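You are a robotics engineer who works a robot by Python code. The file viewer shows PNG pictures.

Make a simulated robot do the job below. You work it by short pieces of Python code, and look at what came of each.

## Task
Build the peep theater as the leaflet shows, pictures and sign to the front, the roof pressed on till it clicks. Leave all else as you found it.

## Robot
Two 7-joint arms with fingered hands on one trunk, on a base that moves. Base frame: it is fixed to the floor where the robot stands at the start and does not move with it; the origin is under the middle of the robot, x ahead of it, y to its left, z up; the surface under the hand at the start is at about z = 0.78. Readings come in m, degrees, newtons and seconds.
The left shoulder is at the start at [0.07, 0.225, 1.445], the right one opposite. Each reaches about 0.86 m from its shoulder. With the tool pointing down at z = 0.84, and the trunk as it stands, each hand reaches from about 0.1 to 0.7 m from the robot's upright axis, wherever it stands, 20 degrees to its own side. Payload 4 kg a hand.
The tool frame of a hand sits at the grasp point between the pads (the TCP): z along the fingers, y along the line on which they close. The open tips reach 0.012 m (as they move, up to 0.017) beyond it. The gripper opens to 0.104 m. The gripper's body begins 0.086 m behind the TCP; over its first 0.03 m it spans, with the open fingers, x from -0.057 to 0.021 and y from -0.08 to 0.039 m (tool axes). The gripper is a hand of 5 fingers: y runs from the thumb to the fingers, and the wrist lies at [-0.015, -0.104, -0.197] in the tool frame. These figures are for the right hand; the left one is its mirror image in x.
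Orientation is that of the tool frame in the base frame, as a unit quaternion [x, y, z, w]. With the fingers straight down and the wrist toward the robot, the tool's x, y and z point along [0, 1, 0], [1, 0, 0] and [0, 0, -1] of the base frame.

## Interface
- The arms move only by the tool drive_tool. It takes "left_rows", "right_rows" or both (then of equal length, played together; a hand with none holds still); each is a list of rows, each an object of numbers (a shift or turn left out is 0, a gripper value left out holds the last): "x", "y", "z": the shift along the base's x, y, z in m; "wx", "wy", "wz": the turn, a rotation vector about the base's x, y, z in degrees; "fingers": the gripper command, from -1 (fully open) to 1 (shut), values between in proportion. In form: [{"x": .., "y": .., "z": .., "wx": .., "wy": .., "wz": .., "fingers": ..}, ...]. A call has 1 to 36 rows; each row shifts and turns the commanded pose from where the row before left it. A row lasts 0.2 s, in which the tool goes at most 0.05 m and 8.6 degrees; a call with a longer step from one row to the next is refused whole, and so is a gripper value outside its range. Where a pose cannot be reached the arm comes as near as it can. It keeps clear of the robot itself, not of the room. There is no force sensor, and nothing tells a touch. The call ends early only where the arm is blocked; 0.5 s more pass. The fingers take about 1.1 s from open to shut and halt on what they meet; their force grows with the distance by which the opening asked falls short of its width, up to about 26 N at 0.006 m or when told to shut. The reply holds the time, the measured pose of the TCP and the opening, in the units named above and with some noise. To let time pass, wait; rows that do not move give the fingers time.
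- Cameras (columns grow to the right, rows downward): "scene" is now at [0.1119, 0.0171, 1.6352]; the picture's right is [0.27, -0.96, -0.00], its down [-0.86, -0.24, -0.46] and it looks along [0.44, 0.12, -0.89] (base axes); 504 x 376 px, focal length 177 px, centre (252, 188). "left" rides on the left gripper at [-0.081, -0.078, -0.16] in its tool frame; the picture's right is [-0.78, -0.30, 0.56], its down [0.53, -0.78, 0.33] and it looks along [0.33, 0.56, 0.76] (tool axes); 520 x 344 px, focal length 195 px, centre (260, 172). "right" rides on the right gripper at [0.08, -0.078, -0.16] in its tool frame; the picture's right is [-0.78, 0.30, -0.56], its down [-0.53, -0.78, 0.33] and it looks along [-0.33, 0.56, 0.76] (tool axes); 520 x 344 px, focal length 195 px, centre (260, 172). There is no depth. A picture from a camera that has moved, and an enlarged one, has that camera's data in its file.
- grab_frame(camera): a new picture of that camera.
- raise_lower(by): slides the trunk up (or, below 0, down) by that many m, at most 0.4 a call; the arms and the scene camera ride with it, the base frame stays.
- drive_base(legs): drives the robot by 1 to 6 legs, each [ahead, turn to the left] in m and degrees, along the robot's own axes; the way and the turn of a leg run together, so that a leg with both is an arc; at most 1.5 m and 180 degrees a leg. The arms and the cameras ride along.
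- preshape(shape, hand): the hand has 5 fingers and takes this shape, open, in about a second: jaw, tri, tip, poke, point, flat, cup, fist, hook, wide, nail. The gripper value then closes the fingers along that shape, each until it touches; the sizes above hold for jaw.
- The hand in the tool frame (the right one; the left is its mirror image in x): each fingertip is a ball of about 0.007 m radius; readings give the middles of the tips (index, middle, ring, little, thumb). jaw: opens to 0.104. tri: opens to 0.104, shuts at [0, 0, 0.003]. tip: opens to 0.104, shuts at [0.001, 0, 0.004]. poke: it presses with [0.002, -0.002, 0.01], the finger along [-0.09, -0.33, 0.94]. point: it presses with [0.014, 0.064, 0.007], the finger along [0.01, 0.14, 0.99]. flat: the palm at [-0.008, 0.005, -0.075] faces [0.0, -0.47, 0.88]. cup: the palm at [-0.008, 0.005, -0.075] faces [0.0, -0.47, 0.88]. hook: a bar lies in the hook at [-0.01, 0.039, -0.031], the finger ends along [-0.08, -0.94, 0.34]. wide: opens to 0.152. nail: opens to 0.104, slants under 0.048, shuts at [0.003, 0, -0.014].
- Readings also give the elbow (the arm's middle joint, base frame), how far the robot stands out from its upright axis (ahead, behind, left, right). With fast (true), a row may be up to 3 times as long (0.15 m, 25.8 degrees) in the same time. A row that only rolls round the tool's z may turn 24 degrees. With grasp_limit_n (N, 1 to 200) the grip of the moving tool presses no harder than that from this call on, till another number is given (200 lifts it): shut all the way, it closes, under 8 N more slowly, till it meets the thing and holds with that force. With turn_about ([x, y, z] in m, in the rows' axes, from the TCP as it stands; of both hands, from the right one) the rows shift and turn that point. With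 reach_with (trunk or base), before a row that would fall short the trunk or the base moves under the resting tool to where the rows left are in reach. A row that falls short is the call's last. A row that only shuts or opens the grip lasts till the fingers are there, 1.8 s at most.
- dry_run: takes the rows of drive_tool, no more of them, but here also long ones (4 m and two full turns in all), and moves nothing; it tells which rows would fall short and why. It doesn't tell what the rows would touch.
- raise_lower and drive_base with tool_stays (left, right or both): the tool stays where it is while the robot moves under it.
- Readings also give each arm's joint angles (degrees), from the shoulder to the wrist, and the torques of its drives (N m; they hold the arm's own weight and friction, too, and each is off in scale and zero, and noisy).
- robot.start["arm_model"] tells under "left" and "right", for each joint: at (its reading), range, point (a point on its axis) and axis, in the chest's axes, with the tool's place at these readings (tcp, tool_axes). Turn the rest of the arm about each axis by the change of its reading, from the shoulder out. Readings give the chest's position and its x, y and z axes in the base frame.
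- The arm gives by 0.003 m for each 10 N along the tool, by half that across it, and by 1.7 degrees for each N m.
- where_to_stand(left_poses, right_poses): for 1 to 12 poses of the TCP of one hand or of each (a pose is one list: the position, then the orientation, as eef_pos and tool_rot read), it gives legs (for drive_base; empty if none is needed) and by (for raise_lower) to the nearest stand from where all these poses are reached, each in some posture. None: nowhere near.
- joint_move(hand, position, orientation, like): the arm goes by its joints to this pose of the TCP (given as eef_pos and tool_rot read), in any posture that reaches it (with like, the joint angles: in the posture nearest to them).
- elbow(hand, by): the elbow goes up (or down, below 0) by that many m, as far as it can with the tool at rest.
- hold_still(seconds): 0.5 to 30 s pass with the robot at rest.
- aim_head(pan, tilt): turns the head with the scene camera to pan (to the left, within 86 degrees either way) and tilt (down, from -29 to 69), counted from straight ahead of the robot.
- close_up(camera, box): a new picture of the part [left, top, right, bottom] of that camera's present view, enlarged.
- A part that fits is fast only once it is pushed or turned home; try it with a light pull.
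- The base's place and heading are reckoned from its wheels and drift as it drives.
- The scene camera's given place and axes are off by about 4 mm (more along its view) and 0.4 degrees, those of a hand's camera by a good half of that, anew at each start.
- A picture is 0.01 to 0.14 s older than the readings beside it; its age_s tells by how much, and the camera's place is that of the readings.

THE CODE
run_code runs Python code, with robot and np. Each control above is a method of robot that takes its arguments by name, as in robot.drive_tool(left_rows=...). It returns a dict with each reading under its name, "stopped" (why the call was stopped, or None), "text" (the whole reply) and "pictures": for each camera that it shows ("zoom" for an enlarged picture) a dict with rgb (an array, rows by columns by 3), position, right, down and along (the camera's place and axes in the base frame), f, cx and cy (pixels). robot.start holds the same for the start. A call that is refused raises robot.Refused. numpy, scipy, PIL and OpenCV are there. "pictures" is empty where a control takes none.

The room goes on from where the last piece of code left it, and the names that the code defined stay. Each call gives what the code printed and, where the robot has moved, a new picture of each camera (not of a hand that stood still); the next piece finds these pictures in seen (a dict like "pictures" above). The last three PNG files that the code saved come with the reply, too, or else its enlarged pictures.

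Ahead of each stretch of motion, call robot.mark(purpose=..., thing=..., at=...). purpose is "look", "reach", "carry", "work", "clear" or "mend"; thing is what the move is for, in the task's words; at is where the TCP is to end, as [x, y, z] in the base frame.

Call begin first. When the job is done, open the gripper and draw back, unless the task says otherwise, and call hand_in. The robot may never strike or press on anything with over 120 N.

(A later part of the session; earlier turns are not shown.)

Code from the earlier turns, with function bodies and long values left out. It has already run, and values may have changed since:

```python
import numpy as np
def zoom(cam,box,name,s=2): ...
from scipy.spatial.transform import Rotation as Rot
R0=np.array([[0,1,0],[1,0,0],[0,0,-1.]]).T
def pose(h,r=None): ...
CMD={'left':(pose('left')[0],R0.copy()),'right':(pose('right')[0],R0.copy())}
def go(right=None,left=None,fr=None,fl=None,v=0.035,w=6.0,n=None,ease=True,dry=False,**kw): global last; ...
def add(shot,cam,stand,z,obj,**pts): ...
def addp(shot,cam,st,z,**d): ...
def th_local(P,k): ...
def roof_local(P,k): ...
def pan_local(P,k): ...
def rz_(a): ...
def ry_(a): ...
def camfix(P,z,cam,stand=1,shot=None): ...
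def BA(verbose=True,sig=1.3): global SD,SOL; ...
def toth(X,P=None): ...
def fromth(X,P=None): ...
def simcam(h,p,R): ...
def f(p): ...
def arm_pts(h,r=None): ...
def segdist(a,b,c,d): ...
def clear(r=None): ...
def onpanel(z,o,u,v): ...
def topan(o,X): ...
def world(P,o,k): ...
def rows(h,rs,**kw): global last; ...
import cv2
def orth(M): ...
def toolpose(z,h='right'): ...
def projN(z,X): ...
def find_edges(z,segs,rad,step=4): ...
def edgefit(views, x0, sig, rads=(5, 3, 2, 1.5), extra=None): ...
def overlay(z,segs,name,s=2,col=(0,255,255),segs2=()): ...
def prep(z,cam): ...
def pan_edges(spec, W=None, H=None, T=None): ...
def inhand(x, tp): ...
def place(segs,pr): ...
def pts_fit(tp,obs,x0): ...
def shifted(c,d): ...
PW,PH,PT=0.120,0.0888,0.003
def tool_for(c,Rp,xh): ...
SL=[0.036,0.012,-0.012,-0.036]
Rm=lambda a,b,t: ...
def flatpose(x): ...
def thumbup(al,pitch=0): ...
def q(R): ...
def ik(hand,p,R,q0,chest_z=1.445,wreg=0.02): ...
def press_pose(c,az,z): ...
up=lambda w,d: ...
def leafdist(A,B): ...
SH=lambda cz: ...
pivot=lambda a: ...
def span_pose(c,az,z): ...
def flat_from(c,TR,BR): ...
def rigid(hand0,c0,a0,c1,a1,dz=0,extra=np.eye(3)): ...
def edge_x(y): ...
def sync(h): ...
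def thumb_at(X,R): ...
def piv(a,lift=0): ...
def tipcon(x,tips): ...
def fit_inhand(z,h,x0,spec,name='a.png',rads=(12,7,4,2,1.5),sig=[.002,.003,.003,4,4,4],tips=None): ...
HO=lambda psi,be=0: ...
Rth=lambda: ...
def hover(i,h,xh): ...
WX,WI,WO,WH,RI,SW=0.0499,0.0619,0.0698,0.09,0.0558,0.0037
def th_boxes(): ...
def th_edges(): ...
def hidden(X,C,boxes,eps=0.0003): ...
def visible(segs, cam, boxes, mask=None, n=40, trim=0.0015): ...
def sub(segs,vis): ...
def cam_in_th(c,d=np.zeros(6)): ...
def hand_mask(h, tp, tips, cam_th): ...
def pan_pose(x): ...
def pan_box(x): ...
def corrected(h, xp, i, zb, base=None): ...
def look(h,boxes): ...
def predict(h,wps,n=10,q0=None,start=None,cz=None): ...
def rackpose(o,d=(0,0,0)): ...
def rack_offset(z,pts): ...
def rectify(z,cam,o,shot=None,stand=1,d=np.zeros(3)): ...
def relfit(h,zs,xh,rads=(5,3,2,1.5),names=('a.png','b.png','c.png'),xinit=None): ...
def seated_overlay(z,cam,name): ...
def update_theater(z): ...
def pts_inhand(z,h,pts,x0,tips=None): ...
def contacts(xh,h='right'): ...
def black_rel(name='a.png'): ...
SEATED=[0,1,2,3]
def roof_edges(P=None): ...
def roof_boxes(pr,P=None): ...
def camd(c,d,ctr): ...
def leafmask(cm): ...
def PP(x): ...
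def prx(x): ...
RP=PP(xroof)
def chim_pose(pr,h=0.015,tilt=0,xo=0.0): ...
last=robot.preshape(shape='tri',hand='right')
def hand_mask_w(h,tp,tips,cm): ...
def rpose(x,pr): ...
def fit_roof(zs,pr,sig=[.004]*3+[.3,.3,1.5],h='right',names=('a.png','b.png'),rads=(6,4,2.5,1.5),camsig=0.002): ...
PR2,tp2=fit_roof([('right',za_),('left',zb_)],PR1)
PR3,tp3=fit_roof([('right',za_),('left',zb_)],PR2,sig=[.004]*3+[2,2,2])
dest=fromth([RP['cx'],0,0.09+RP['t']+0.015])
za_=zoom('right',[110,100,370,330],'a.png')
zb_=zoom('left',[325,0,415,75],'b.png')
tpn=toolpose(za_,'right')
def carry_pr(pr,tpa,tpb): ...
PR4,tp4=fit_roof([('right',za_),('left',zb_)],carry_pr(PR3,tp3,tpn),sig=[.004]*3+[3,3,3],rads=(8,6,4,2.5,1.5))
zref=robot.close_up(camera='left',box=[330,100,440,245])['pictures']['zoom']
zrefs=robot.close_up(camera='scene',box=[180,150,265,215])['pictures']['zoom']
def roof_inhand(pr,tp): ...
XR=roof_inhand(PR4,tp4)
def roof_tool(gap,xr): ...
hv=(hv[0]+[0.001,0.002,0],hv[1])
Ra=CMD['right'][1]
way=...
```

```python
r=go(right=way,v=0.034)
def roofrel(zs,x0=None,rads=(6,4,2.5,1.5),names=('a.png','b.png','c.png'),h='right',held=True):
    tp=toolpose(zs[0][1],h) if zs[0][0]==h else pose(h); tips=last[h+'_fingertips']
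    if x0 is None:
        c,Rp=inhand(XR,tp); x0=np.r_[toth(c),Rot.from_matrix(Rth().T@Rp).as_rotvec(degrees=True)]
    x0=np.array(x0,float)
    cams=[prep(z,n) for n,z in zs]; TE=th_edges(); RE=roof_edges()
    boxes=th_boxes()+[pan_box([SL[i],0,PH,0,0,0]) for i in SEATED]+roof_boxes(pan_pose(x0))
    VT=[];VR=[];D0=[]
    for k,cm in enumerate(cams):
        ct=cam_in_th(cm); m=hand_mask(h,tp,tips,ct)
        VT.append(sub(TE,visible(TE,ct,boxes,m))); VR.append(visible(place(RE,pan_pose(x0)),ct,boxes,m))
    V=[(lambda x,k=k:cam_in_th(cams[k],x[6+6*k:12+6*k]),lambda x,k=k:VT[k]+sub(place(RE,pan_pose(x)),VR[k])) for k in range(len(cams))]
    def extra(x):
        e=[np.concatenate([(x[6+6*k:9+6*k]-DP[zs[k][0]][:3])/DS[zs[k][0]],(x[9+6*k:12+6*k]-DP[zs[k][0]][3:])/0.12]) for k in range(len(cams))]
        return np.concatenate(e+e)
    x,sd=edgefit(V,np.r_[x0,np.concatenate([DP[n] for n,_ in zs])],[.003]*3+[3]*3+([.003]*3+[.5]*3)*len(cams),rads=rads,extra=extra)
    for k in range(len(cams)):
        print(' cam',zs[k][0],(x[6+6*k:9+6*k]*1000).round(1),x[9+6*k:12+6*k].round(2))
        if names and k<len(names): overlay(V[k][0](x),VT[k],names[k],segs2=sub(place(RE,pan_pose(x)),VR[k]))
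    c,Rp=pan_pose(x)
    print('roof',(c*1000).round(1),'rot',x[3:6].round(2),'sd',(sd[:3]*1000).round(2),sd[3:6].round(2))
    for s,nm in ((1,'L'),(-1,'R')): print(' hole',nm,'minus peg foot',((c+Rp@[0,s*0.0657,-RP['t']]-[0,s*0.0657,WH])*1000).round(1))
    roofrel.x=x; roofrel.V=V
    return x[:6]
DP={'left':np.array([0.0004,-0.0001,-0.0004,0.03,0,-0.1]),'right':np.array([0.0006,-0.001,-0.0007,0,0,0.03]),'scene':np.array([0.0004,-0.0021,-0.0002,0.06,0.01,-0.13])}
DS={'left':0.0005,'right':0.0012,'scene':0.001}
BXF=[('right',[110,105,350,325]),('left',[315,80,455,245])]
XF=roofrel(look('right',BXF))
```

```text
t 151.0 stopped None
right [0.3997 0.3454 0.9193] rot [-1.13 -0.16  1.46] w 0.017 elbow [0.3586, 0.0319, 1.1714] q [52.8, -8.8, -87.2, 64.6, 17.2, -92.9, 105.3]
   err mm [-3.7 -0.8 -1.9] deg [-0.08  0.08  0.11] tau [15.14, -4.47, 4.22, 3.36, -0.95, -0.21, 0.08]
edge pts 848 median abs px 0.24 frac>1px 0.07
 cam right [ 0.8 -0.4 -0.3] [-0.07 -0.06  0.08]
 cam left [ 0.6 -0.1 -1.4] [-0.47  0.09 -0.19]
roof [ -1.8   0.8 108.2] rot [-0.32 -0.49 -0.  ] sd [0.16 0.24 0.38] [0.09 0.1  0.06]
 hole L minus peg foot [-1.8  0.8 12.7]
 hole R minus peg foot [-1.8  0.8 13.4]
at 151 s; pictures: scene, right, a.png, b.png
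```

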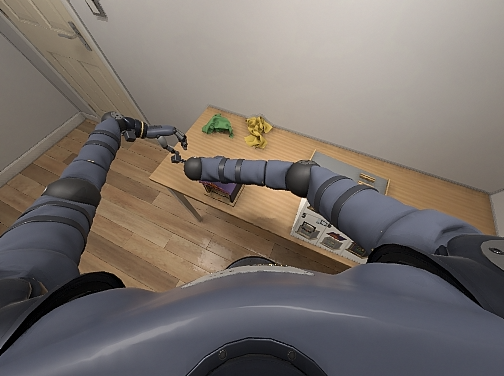

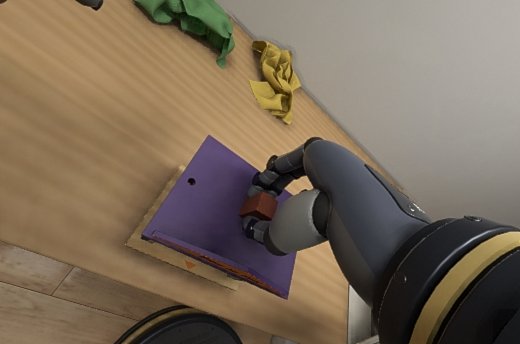

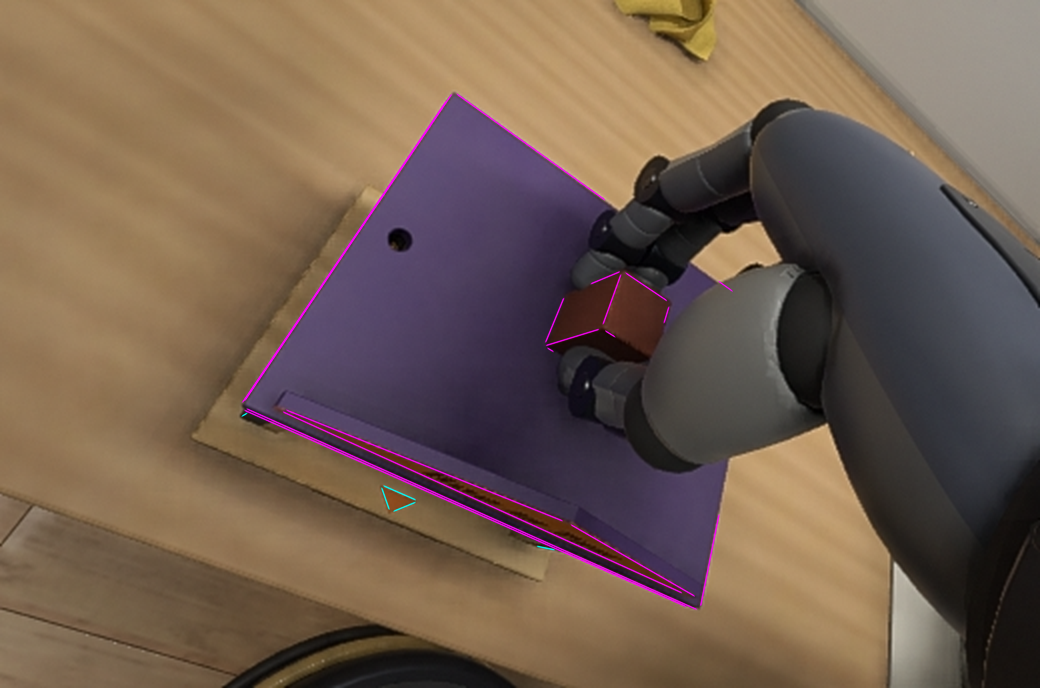

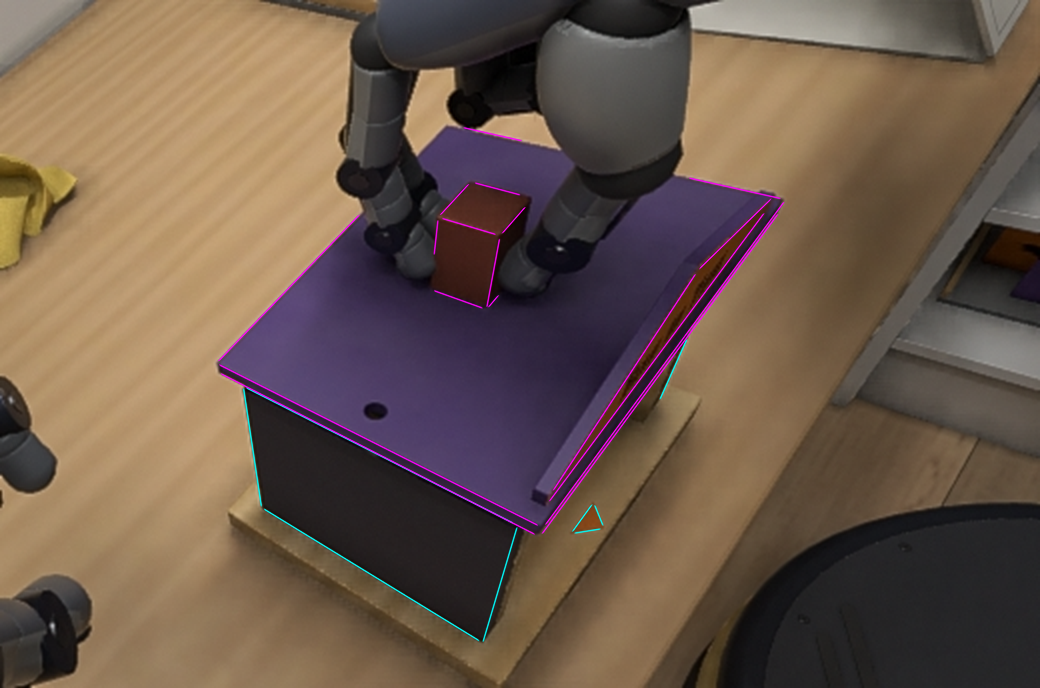

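```python
def base_edges(b):
    A=np.array; x0,x1,y0,y1=b[:4]; C=[A([x1,y1,0]),A([x0,y1,0]),A([x0,y0,0]),A([x1,y0,0])]
    E=[]
    for i in range(4): E+=[(C[i],C[(i+1)%4]),(C[i]-[0,0,b[4]],C[(i+1)%4]-[0,0,b[4]])]
    return E
b0=np.array([-0.0617,0.0617,-0.0798,0.0798,0.012])
def base_box(b): return (np.array([(b[0]+b[1])/2,(b[2]+b[3])/2,-b[4]/2]),np.eye(3),np.array([(b[1]-b[0])/2,(b[3]-b[2])/2,b[4]/2]))
bx=th_boxes()+[pan_box([SL[i],0,PH,0,0,0]) for i in SEATED]+[base_box(b0)]
cs_=[prep(zref,'left'),prep(zrefs,'scene')]; TE=th_edges()
vt=[sub(TE,visible(TE,cam_in_th(c),bx)) for c in cs_]; vb=[visible(base_edges(b0),cam_in_th(c),bx,trim=0.004) for c in cs_]
V=[(lambda x,k=k:cam_in_th(cs_[k],x[5+6*k:11+6*k]),lambda x,k=k:vt[k]+sub(base_edges(x[:5]),vb[k])) for k in range(2)]
x,sd=edgefit(V,np.r_[b0,DP['left'],DP['scene']],[.002]*5+([.001]*3+[.1]*3)*2,rads=(4,3,2,1.5))
print((x[:5]*1000).round(1),(sd[:5]*1000).round(2),x[5:].round(4))
BB=x[:5]; CLREF=V[0][0](x)
overlay(V[0][0](x),V[0][1](x),'a.png'); overlay(V[1][0](x),V[1][1](x),'b.png')
znow=robot.close_up(camera='left',box=[330,100,440,245])['pictures']['zoom']
a=cv2.cvtColor(np.asarray(zref['rgb']).astype(np.uint8),cv2.COLOR_RGB2GRAY).astype(np.float32); b=cv2.cvtColor(np.asarray(znow['rgb']).astype(np.uint8),cv2.COLOR_RGB2GRAY).astype(np.float32)
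for (r0,r1,c0,c1) in ((250,340,100,290),(230,340,370,515),(80,220,400,515),(180,300,0,100)):
    print(cv2.phaseCorrelate(a[r0:r1,c0:c1].copy(),b[r0:r1,c0:c1].copy(),cv2.createHanningWindow((c1-c0,r1-r0),cv2.CV_32F)))
zh_=zoom('right',[172,167,212,197],'c.png')
```

```text
edge pts 796 median abs px 0.21 frac>1px 0.03
[-62.1  61.2 -80.   80.8  12.5] [0.07 0.24 0.1  0.09 0.19] [ 0.0006 -0.0003 -0.0007  0.0276  0.1403 -0.2823  0.0006 -0.0021 -0.0003  0.1337 -0.0138 -0.1502]
((-0.25574859703439756, -2.51948091536822), 0.026939934933627094)
((-0.08435529743627512, -0.09894568590686958), 0.938317654715644)
((-0.14957980461376508, -0.04038061025990203), 0.8924673389505458)
((-0.10228197043189624, -0.34585811373784736), 0.8802074590524037)
at 151 s; pictures: a.png, b.png, c.png
```

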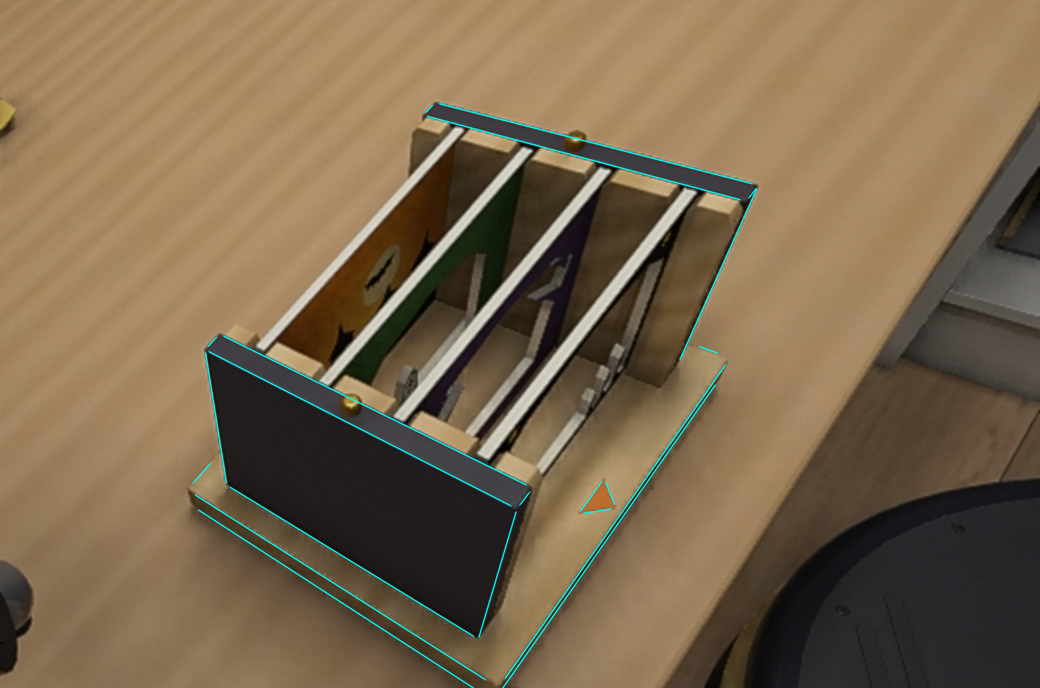

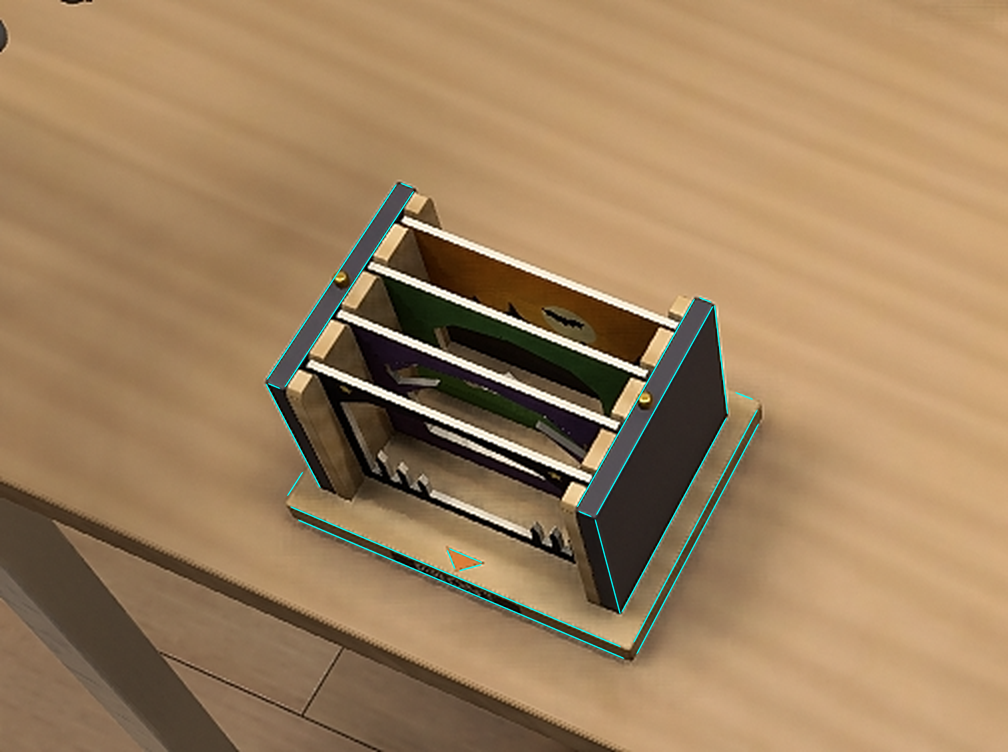

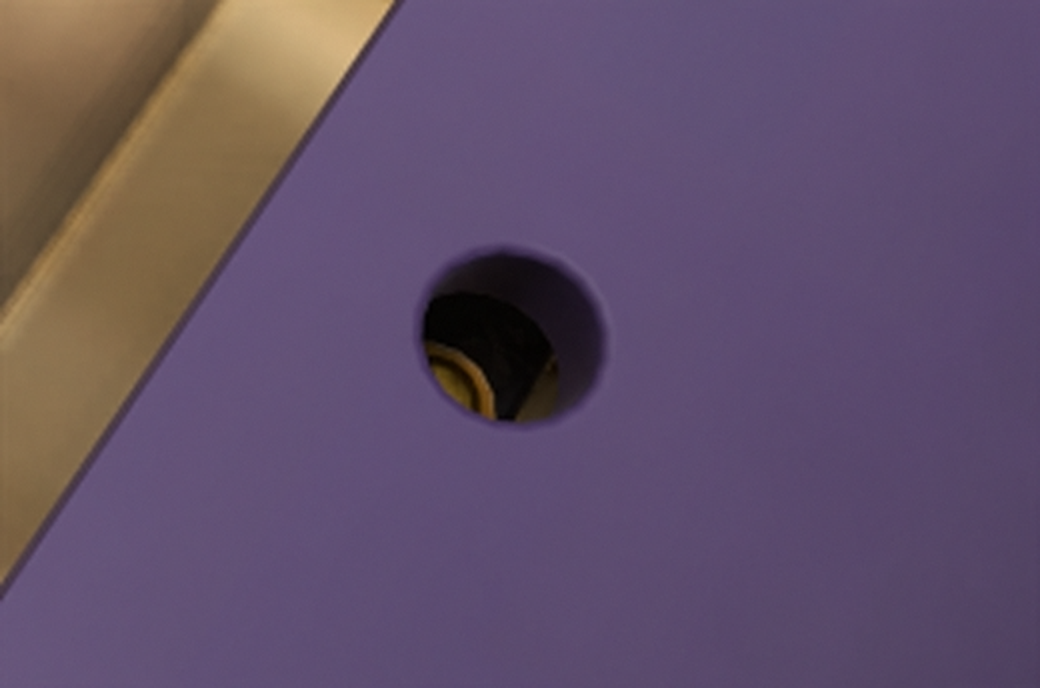

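```python
def circle(c,r,n=12,a0=0,a1=360):
    t=np.radians(np.linspace(a0,a1,n+1)); P=np.array(c)+r*np.c_[np.cos(t),np.sin(t),0*t]; return [(P[i],P[i+1]) for i in range(n)]
def th_low_edges(): return [(A,B) for A,B in th_edges() if min(A[2],B[2])<0.01]
def cam_th(z,n):
    cm=prep(z,n)
    if n=='left':
        cm.update({k:CLREF[k] for k in ('position','right','down','along')}); return cm
    return cam_in_th(cm)
CTR=np.array([0,0,0.07])
def roofrel(zs,x0=None,rads=(5,3,2,1.5),names=('a.png','b.png','c.png'),h='right',lsig=0.0002,mask=True):
    tp=toolpose(zs[0][1],h) if zs[0][0]==h else pose(h); tips=last[h+'_fingertips']
    if x0 is None:
        c,Rp=inhand(XR,tp); x0=np.r_[toth(c),Rot.from_matrix(Rth().T@Rp).as_rotvec(degrees=True)]
    x0=np.array(x0,float)
    cams=[cam_th(z,n) for n,z in zs]; TE=th_low_edges()+base_edges(BB); RE=roof_edges()
    boxes=th_boxes()+[pan_box([SL[i],0,PH,0,0,0]) for i in SEATED]+roof_boxes(pan_pose(x0))+[base_box(BB)]
    grow=[(c,R,hh+0.002) for c,R,hh in roof_boxes(pan_pose(x0))]
    VT=[];VR=[]
    for k,ct in enumerate(cams):
        m=hand_mask(h,tp,tips,ct) if mask else None
        VT.append(sub(TE,visible(TE,ct,boxes+grow,m,trim=0.003))); VR.append(visible(place(RE,pan_pose(x0)),ct,boxes,m))
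    V=[(lambda x,k=k:camd(cams[k],x[6+6*k:12+6*k],CTR),lambda x,k=k:VT[k]+sub(place(RE,pan_pose(x)),VR[k])) for k in range(len(cams))]
    D0={'left':np.zeros(6),'right':DP['right'],'scene':DP['scene']}
    S={'left':np.r_[[lsig]*3,[lsig*150]*3],'right':np.r_[[0.0012]*3,[0.15]*3],'scene':np.r_[[0.001]*3,[0.12]*3]}
    def extra(x):
        e=[(x[6+6*k:12+6*k]-D0[zs[k][0]])/S[zs[k][0]] for k in range(len(cams))]
        return np.concatenate(e*4)/2
    x,sd=edgefit(V,np.r_[x0,np.concatenate([D0[n] for n,_ in zs])],[.003]*3+[3]*3+([.003]*3+[.5]*3)*len(cams),rads=rads,extra=extra)
    for k in range(len(cams)):
        print(' cam',zs[k][0],(x[6+6*k:9+6*k]*1000).round(1),x[9+6*k:12+6*k].round(2))
        if names and k<len(names): overlay(V[k][0](x),VT[k],names[k],segs2=sub(place(RE,pan_pose(x)),VR[k]))
    c,Rp=pan_pose(x)
    print('roof',(c*1000).round(1),'rot',x[3:6].round(2),'sd',(sd[:3]*1000).round(2),sd[3:6].round(2))
    for s,nm in ((1,'L'),(-1,'R')): print(' hole',nm,'minus peg foot',((c+Rp@[0,s*0.0657,-RP['t']]-[0,s*0.0657,WH])*1000).round(1))
    roofrel.x=x; roofrel.V=V
    return x[:6]
BXF=[('right',[110,105,350,325]),('left',[315,80,455,250])]
zz_=look('right',BXF); XF=roofrel(zz_)
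def hole_view(box=[172,167,212,197],name='c.png',x=None):
    x=roofrel.x
    zh=robot.close_up(camera='right',box=box)['pictures']['zoom']; c=dict(roofrel.V[0][0](x)); c.update({k:zh[k] for k in ('rgb','f','cx','cy')})
    overlay(c,circle([0,0.0657,WH+0.0046],0.0025,24),name,segs2=place(circle([0,0.0657,0],0.0035,24)+circle([0,0.0657,-RP['t']],0.0035,24),pan_pose(x)))
hole_view()
```

```text
edge pts 1105 median abs px 0.27 frac>1px 0.07
 cam right [ 0.7 -0.5  0.6] [ 0.39 -0.   -0.08]
 cam left [-0.6  0.5  0. ] [-0.    0.02 -0.01]
roof [ -1.9   0.4 109.3] rot [ 0.23 -0.37 -0.13] sd [0.09 0.13 0.22] [0.07 0.07 0.04]
 hole L minus peg foot [-1.8  0.5 14.3]
 hole R minus peg foot [-2.1  0.5 13.8]
at 151 s; pictures: a.png, b.png, c.png
```

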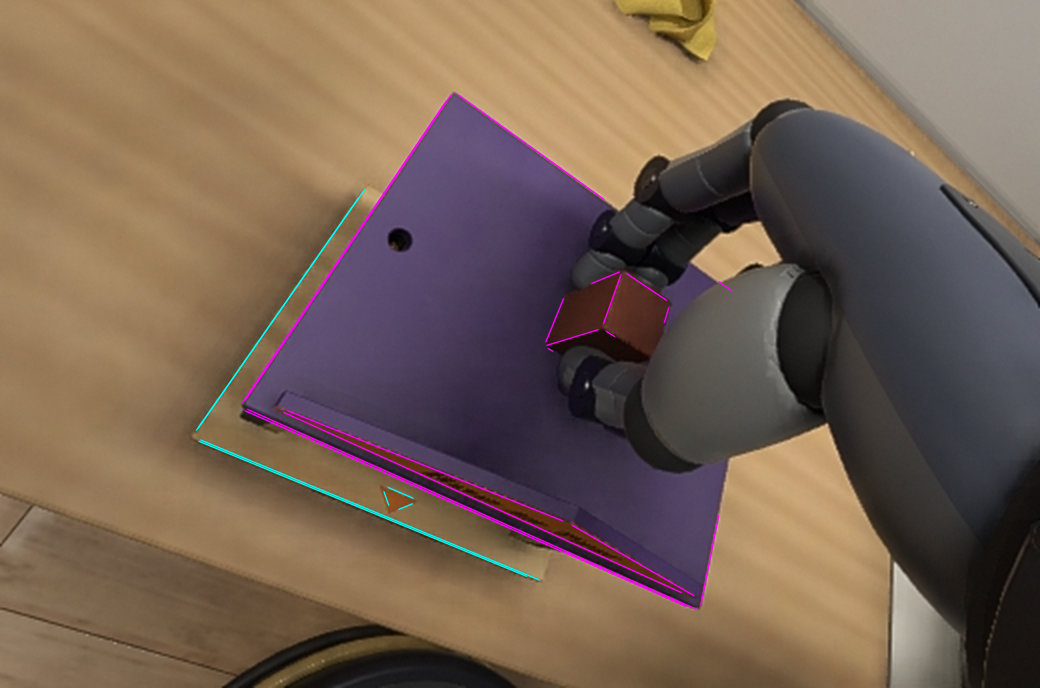

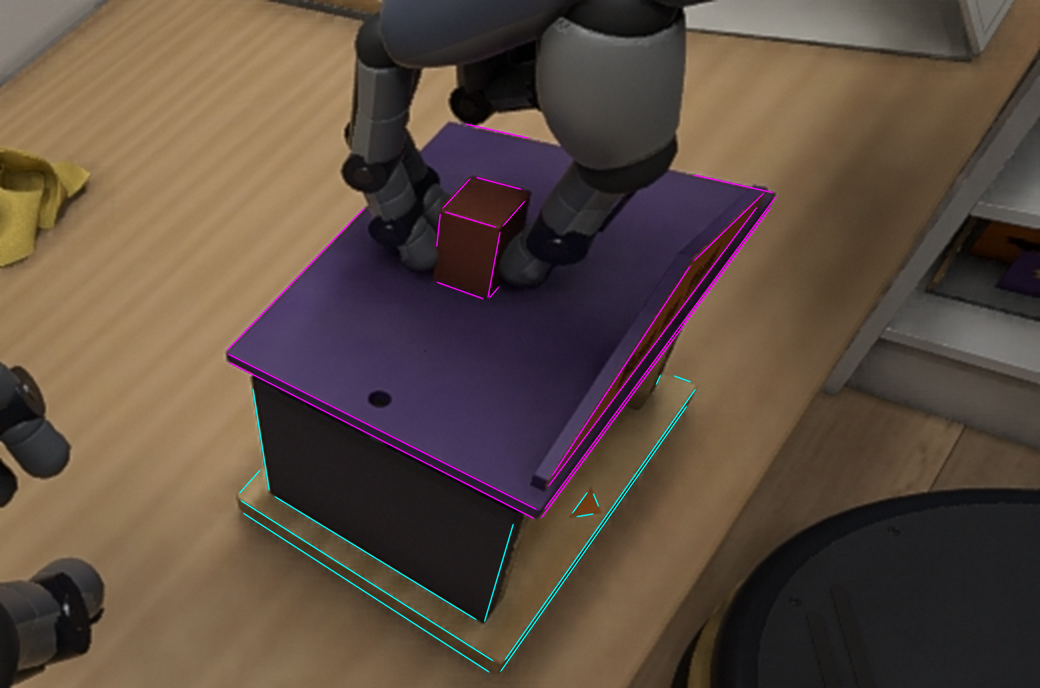

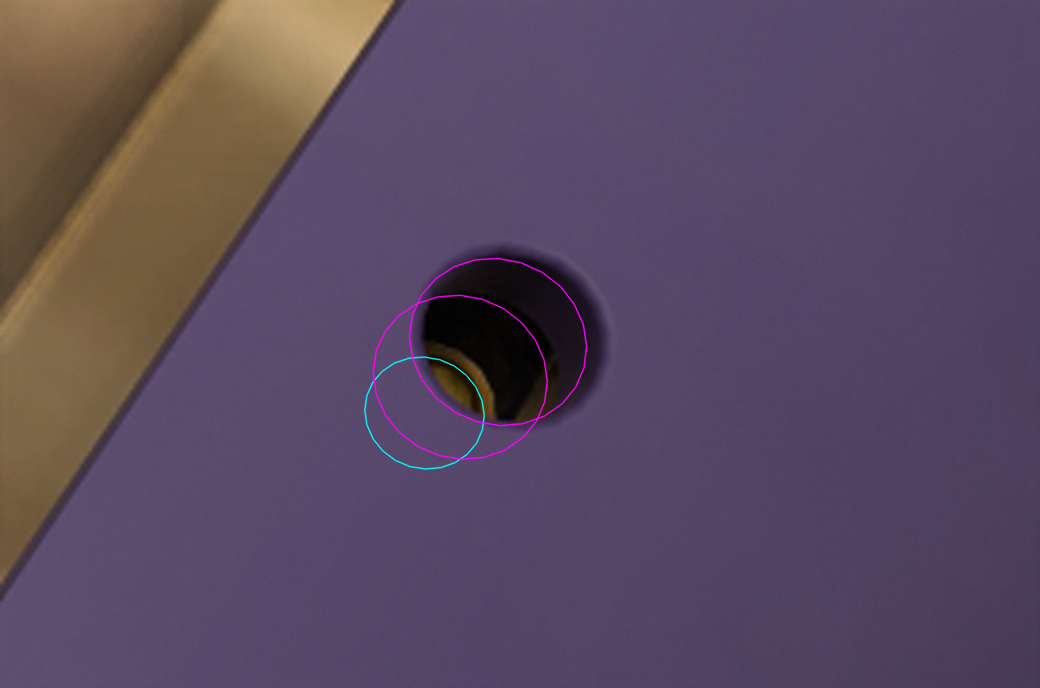

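```python
def roof_corr(xf,gap,dx=0,dy=0):
    c,Rp=pan_pose(xf); p,R=CMD['right']
    D=Rth()@Rp.T@Rth().T; cw=fromth(c); tw=fromth([dx,dy,WH+RP['t']+gap])
    return (tw+D@(p-cw),D@R)
XFa=XF.copy(); XFa[3]=0.0
t=roof_corr(XFa,0.0068,dy=0.0001); print(((t[0]-CMD['right'][0])*1000).round(1))
r=go(right=[t],n=3)
zz_=look('right',BXF); XF=roofrel(zz_); hole_view()
```

```text
[ 2.1 -0.3 -7.3]
t 152.1 stopped None
right [0.4042 0.3438 0.9138] rot [-1.05 -0.24  1.46] w 0.017 elbow [0.3626, 0.0303, 1.1724] q [52.4, -8.7, -87.3, 63.4, 16.9, -91.7, 105.2]
   err mm [-1.2 -2.1 -0. ] deg [ 0.01 -0.37 -0.02] tau [14.93, -5.42, 4.19, 3.05, -0.93, -0.12, -0.04]
edge pts 1104 median abs px 0.26 frac>1px 0.06
 cam right [ 1.  -0.6  0.5] [ 0.35  0.07 -0.06]
 cam left [-0.3  0.3  0. ] [-0.01  0.   -0.01]
roof [  2.2  -0.3 103.1] rot [0.98 0.   0.27] sd [0.08 0.13 0.22] [0.07 0.07 0.04]
 hole L minus peg foot [ 1.9 -0.2  9. ]
 hole R minus peg foot [ 2.5 -0.2  6.8]
at 152 s; pictures: scene, right, a.png, b.png, c.png
```

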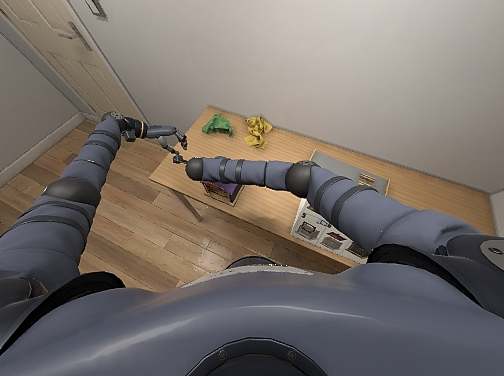

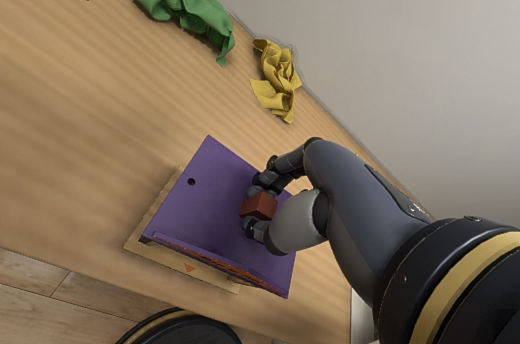

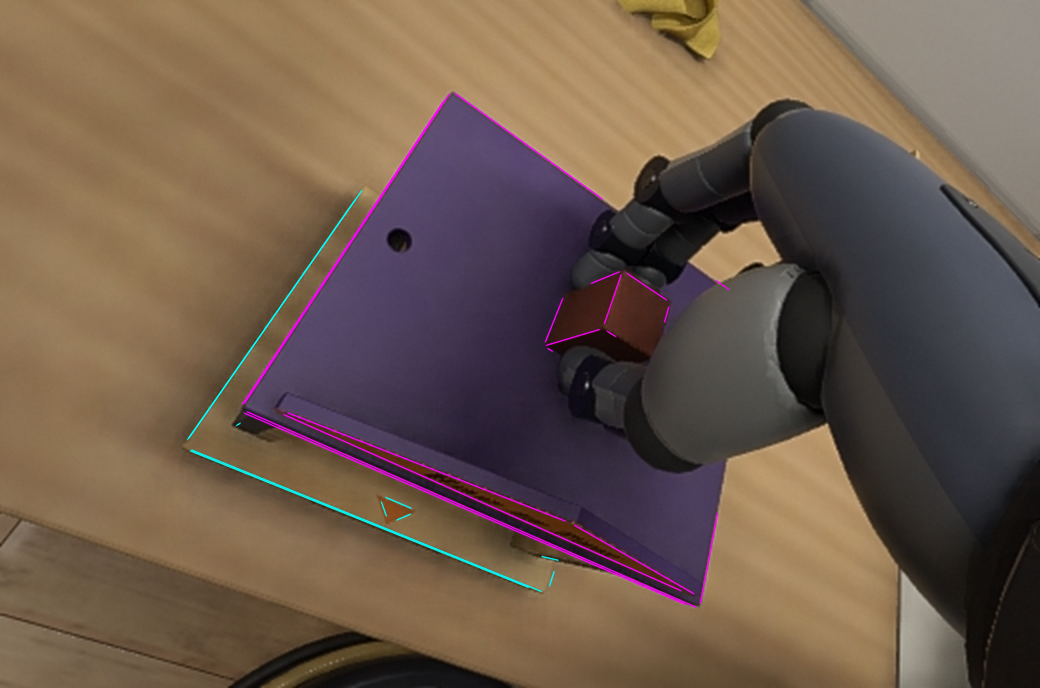

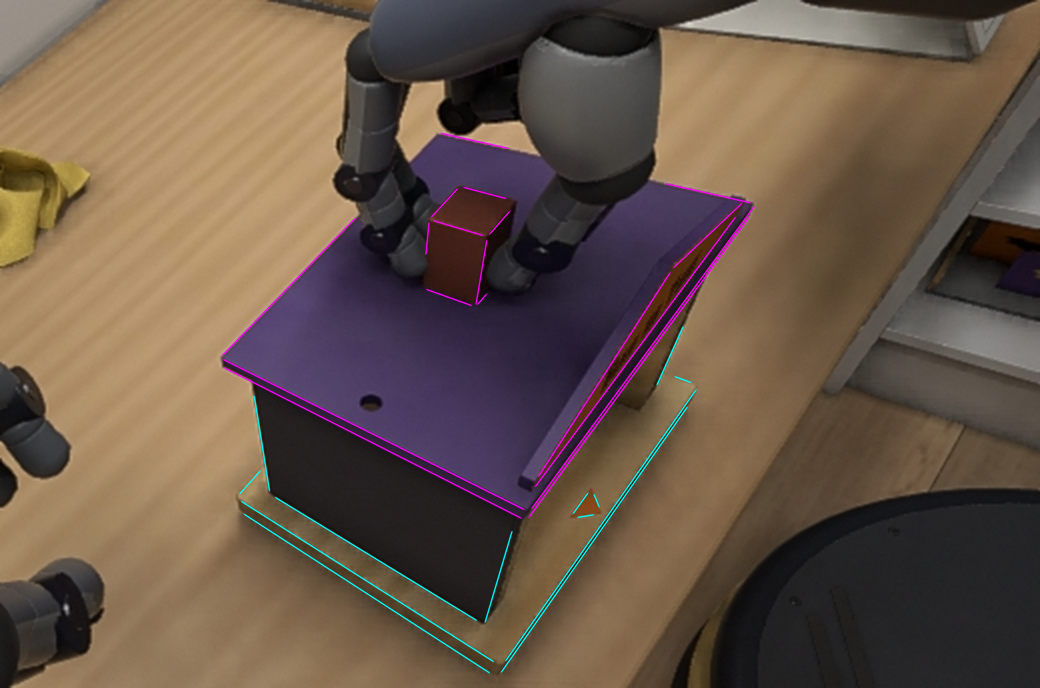

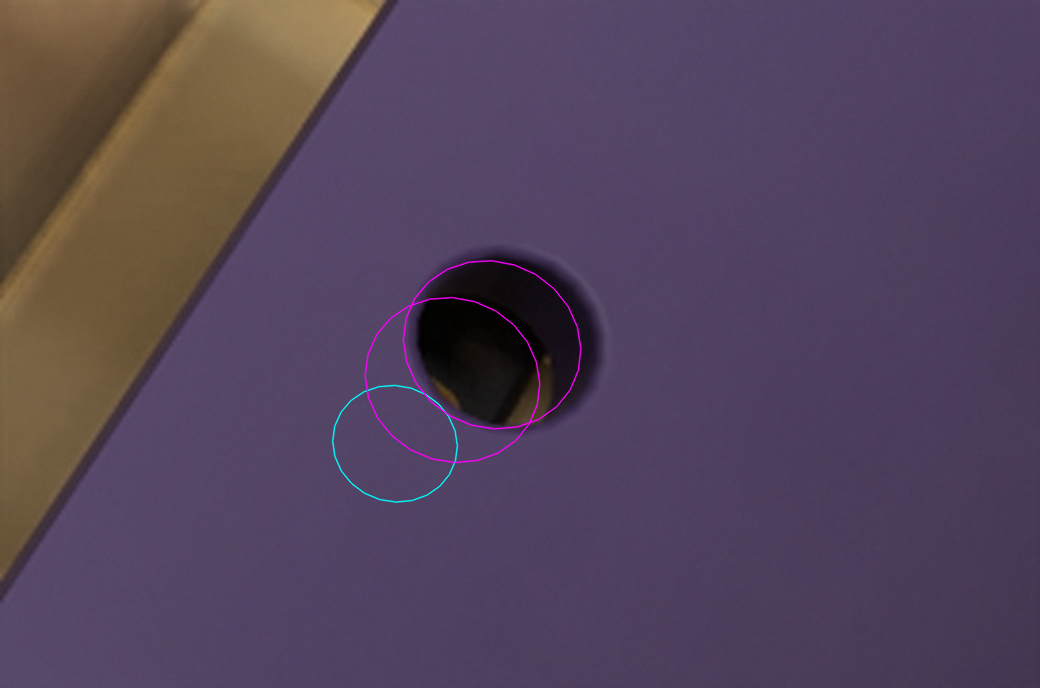

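```python
_=fit_roof([zz_[0]],inhand(XR,toolpose(zz_[0][1],'right')),sig=[.004]*3+[3,3,3])
XFa=XF.copy(); XFa[3]-=0.25; XFa[0]-=0.0005
t=roof_corr(XFa,0.0064,dy=0.0002); print(((t[0]-CMD['right'][0])*1000).round(1))
r=go(right=[t],n=3)
zz_=look('right',BXF); XF=roofrel(zz_); hole_view()
```

```text
edge pts 382 median abs px 0.35 frac>1px 0.05
d [-0.   0.3 -0.3] [ 0.47 -0.25  0.32] [] sd [0.04 0.04 0.13] [0.12 0.1  0.04]
roof in hand [ -4.6   0.3 -15.4] [ 1.52 -0.02 -0.03]
tips in roof [[18.9, 8.9, 11.5], [19.6, -7.4, 10.9], [-12.0, 0.1, 12.1]]
[-1.7  0.6 -1.5]
t 153.0 stopped None
right [0.4017 0.3449 0.9106] rot [-1.86 -0.08  1.3 ] w 0.017 elbow [0.3544, 0.0337, 1.17] q [52.3, -9.5, -87.2, 62.3, 17.2, -91.7, 104.6]
   err mm [-2.1 -1.7 -1.7] deg [-0.07 -0.2   0.09] tau [15.87, -5.6, 4.45, 2.98, -0.85, -0.09, 0.0]
edge pts 1101 median abs px 0.26 frac>1px 0.06
 cam right [ 0.1 -1.3  0.1] [ 0.36  0.08 -0.15]
 cam left [-0.3  0.4  0. ] [-0.    0.01 -0.  ]
roof [ -0.2   0.1 100.8] rot [0.32 0.28 0.27] sd [0.08 0.13 0.21] [0.07 0.07 0.04]
 hole L minus peg foot [-0.6  0.2  6. ]
 hole R minus peg foot [0.  0.2 5.3]
at 153 s; pictures: scene, a.png, b.png, c.png
```

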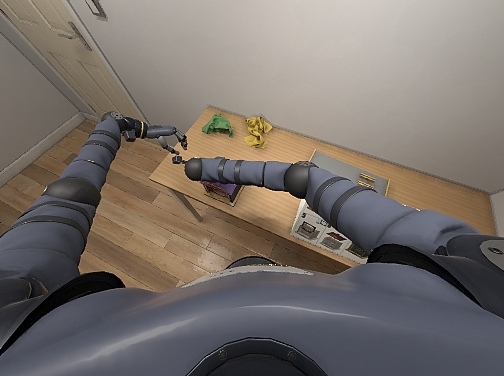

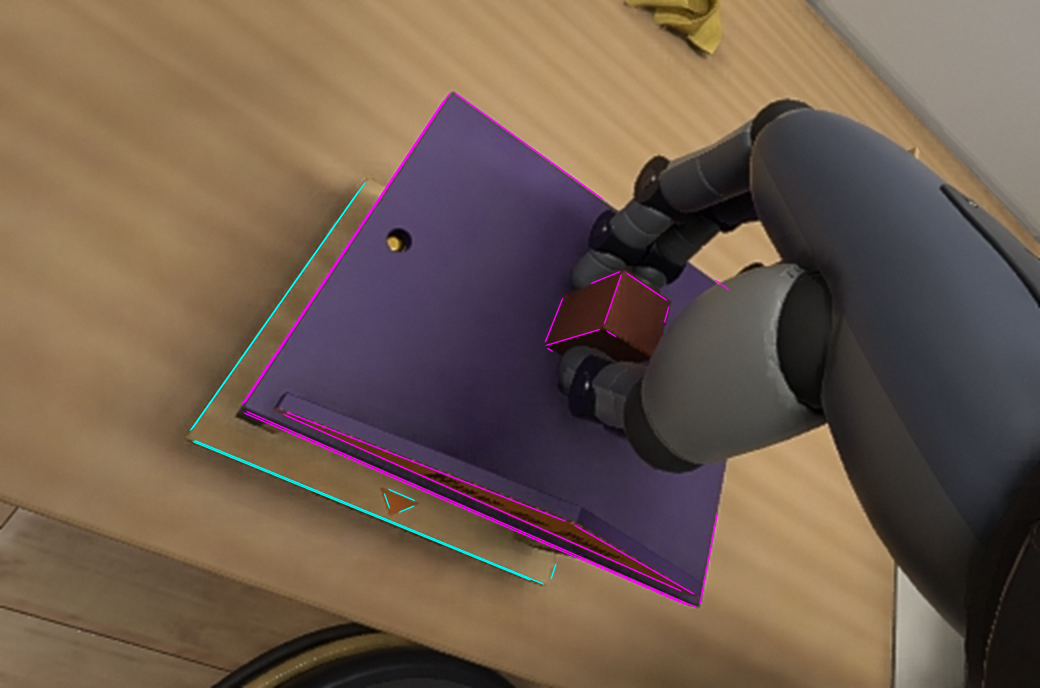

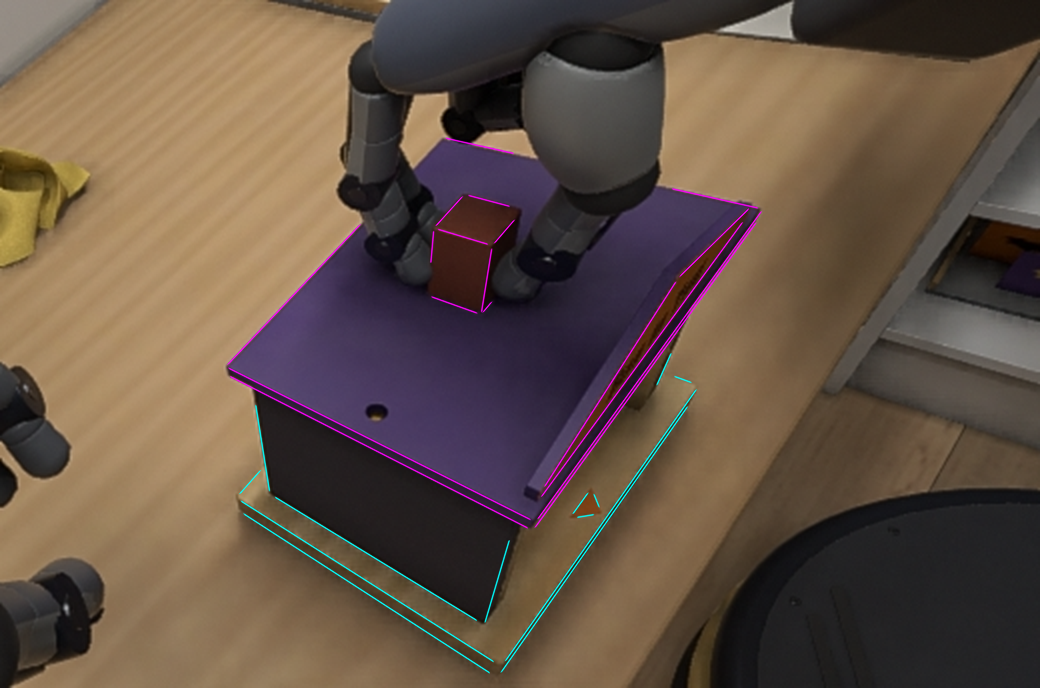

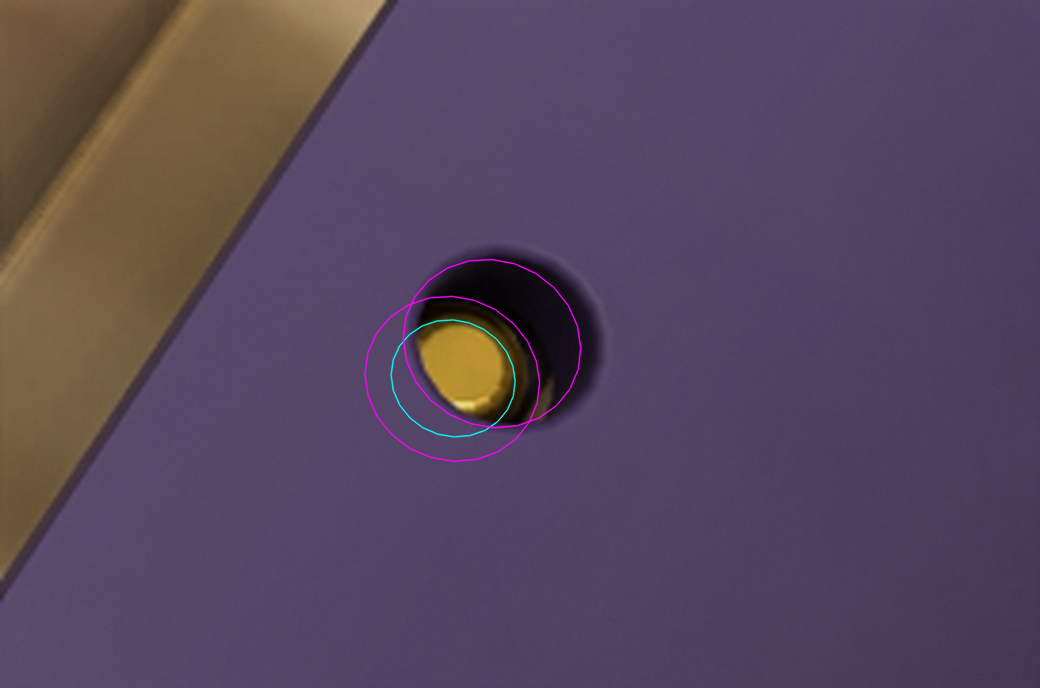

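```python
r=rows('right',[{'z':-0.0012},{'z':-0.0013},{'z':-0.0015},{'z':-0.0015}])
zz_=look('right',BXF); XF=roofrel(zz_); hole_view()
```

```text
t 154.0 stopped None
right [0.4021 0.3466 0.9065] rot [-1.86 -0.08  1.3 ] w 0.017 elbow [0.352, 0.0359, 1.1678] q [52.1, -9.9, -87.3, 61.2, 16.9, -91.1, 104.6]
   err mm [-1.7  0.  -0.3] deg [-0.07 -0.2   0.09] tau [13.89, -4.97, 3.52, 2.62, -0.7, 0.05, 0.01]
tips [[0.0089, 0.0143, 0.0036], [-0.0079, 0.0143, 0.0045], [-0.0245, -0.0038, -0.065], [-0.037, -0.005, -0.071], [0.0001, -0.0166, 0.0033]]
edge pts 1100 median abs px 0.27 frac>1px 0.06
 cam right [0.4 0.6 0.2] [ 0.54  0.06 -0.1 ]
 cam left [-0.5  0.1  0.1] [-0.    0.01 -0.  ]
roof [-0.   0.9 98. ] rot [-0.05 -0.2   0.02] sd [0.08 0.13 0.23] [0.07 0.08 0.04]
 hole L minus peg foot [-0.   0.9  2.7]
 hole R minus peg foot [0.  0.9 2.8]
at 154 s; pictures: scene, right, a.png, b.png, c.png
```

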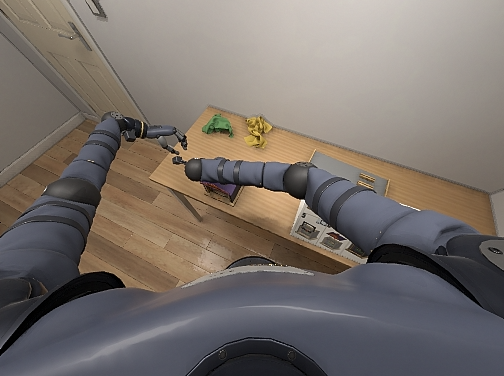

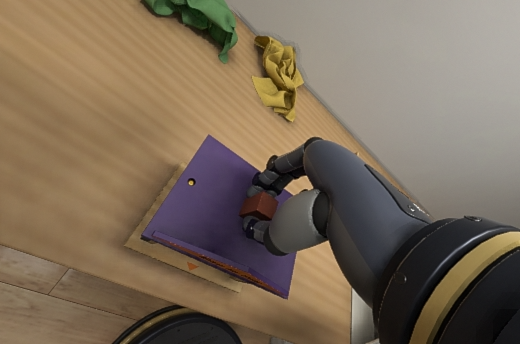

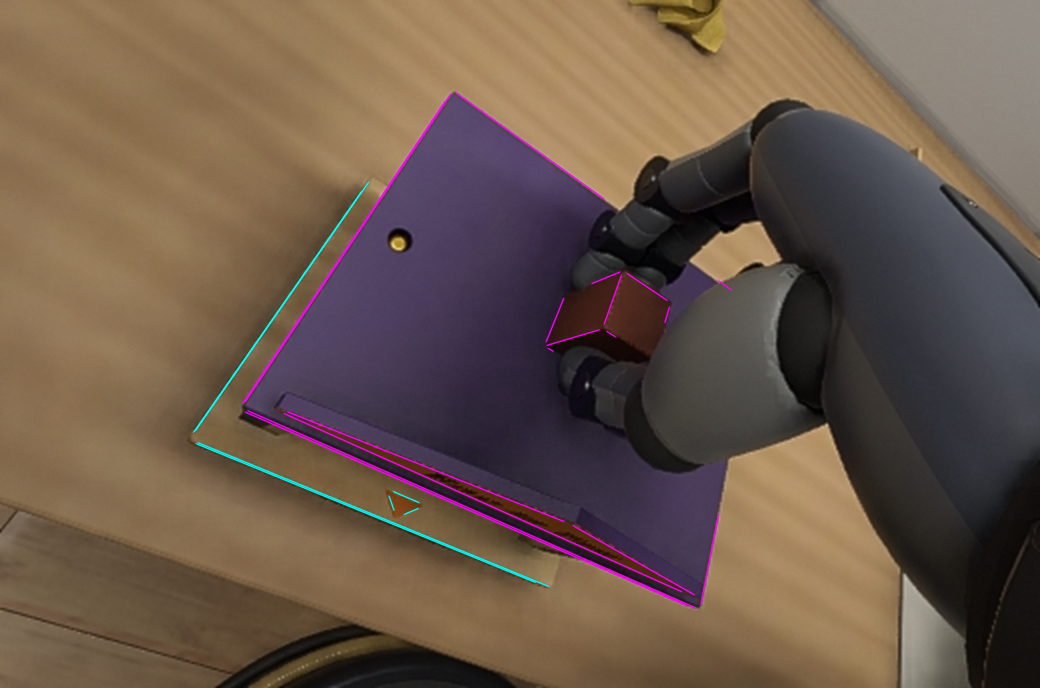

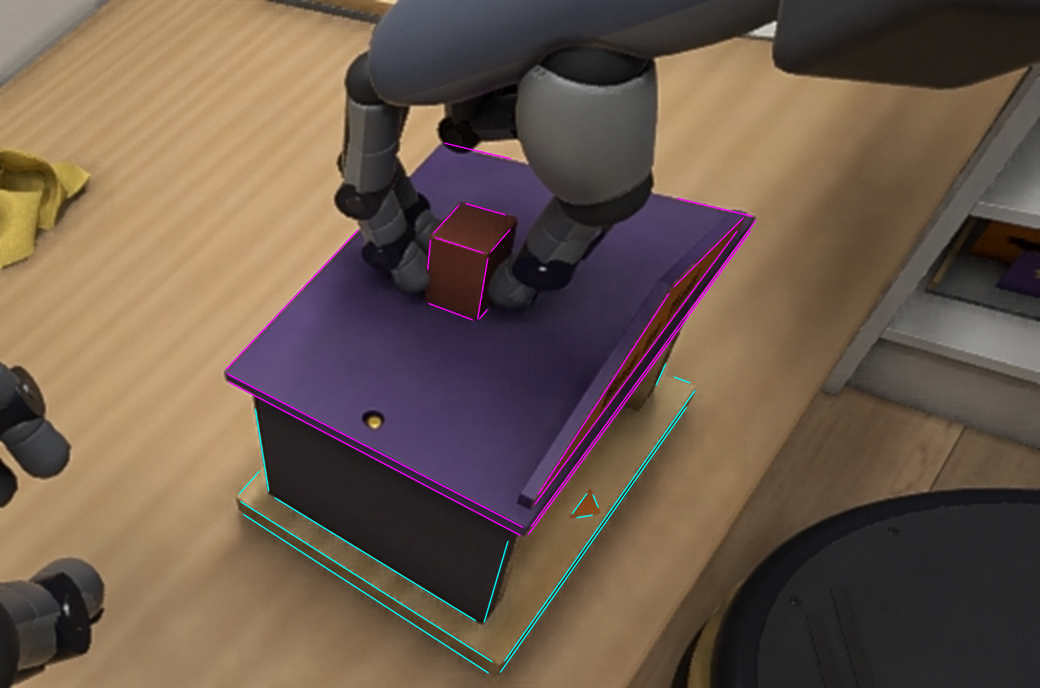

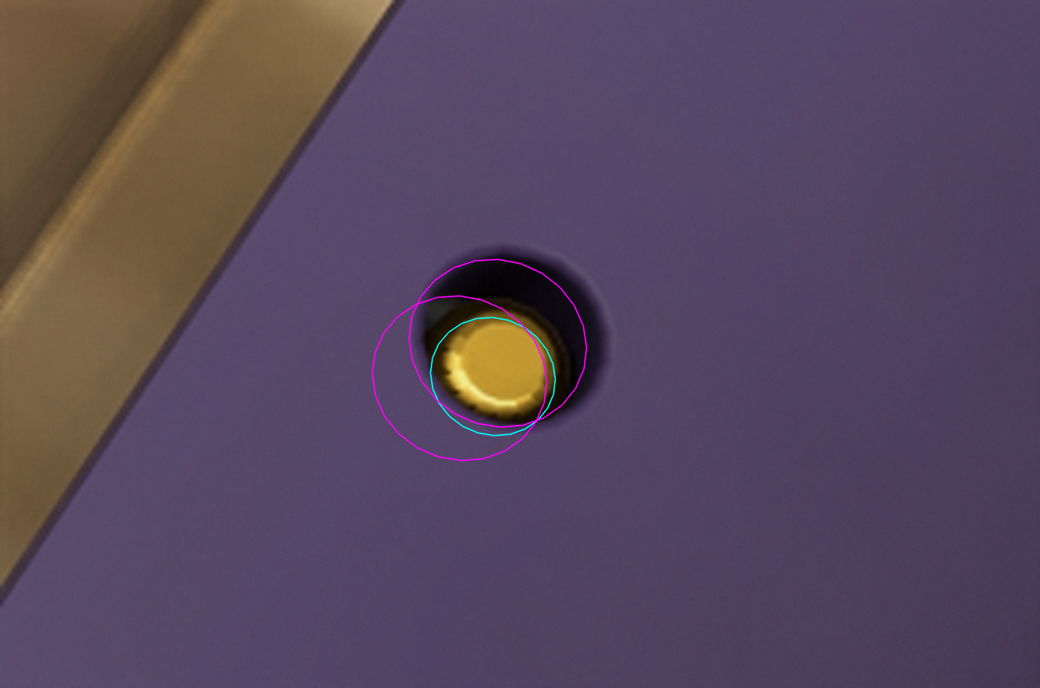

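```python
p=CMD['right'][0]
robot.mark(purpose='work',thing='roof',at=[float(p[0]),float(p[1]),float(p[2]-0.007)])
tau0=np.array(last['right_joint torques'])
r=rows('right',[{'z':-0.0015,'y':-0.0004},{'z':-0.002,'y':-0.0003},{'z':-0.002},{'z':-0.0015},{}],grasp_limit_n=16)
zz_=look('right',BXF); XF=roofrel(zz_,x0=XF-[0,0,0.001,0,0,0]); hole_view()
```

```text
t 155.0 stopped None
right [0.4022 0.3456 0.9036] rot [-1.46 -0.16  1.46] w 0.0171 elbow [0.3536, 0.0343, 1.1694] q [51.8, -9.9, -87.4, 60.9, 16.5, -90.6, 104.7]
   err mm [-1.6 -0.3  3.8] deg [ 0.33 -0.27  0.26] tau [9.85, -3.37, 2.08, 1.42, 0.4, 0.15, -0.05]
tips [[0.008, 0.0146, 0.0026], [-0.0085, 0.0139, 0.0041], [-0.0245, -0.0038, -0.065], [-0.037, -0.005, -0.071], [-0.0008, -0.0145, 0.002]]
edge pts 1097 median abs px 0.29 frac>1px 0.06
 cam right [ 1.6 -0.4  0.2] [ 0.39  0.22 -0.12]
 cam left [-1.  -0.6  0.2] [-0.01  0.   -0.01]
roof [-0.3  0.5 96.7] rot [ 0.03 -0.29  0.1 ] sd [0.09 0.14 0.27] [0.07 0.08 0.04]
 hole L minus peg foot [-0.3  0.5  1.5]
 hole R minus peg foot [-0.1  0.5  1.5]
at 155 s; pictures: scene, a.png, b.png, c.png
```

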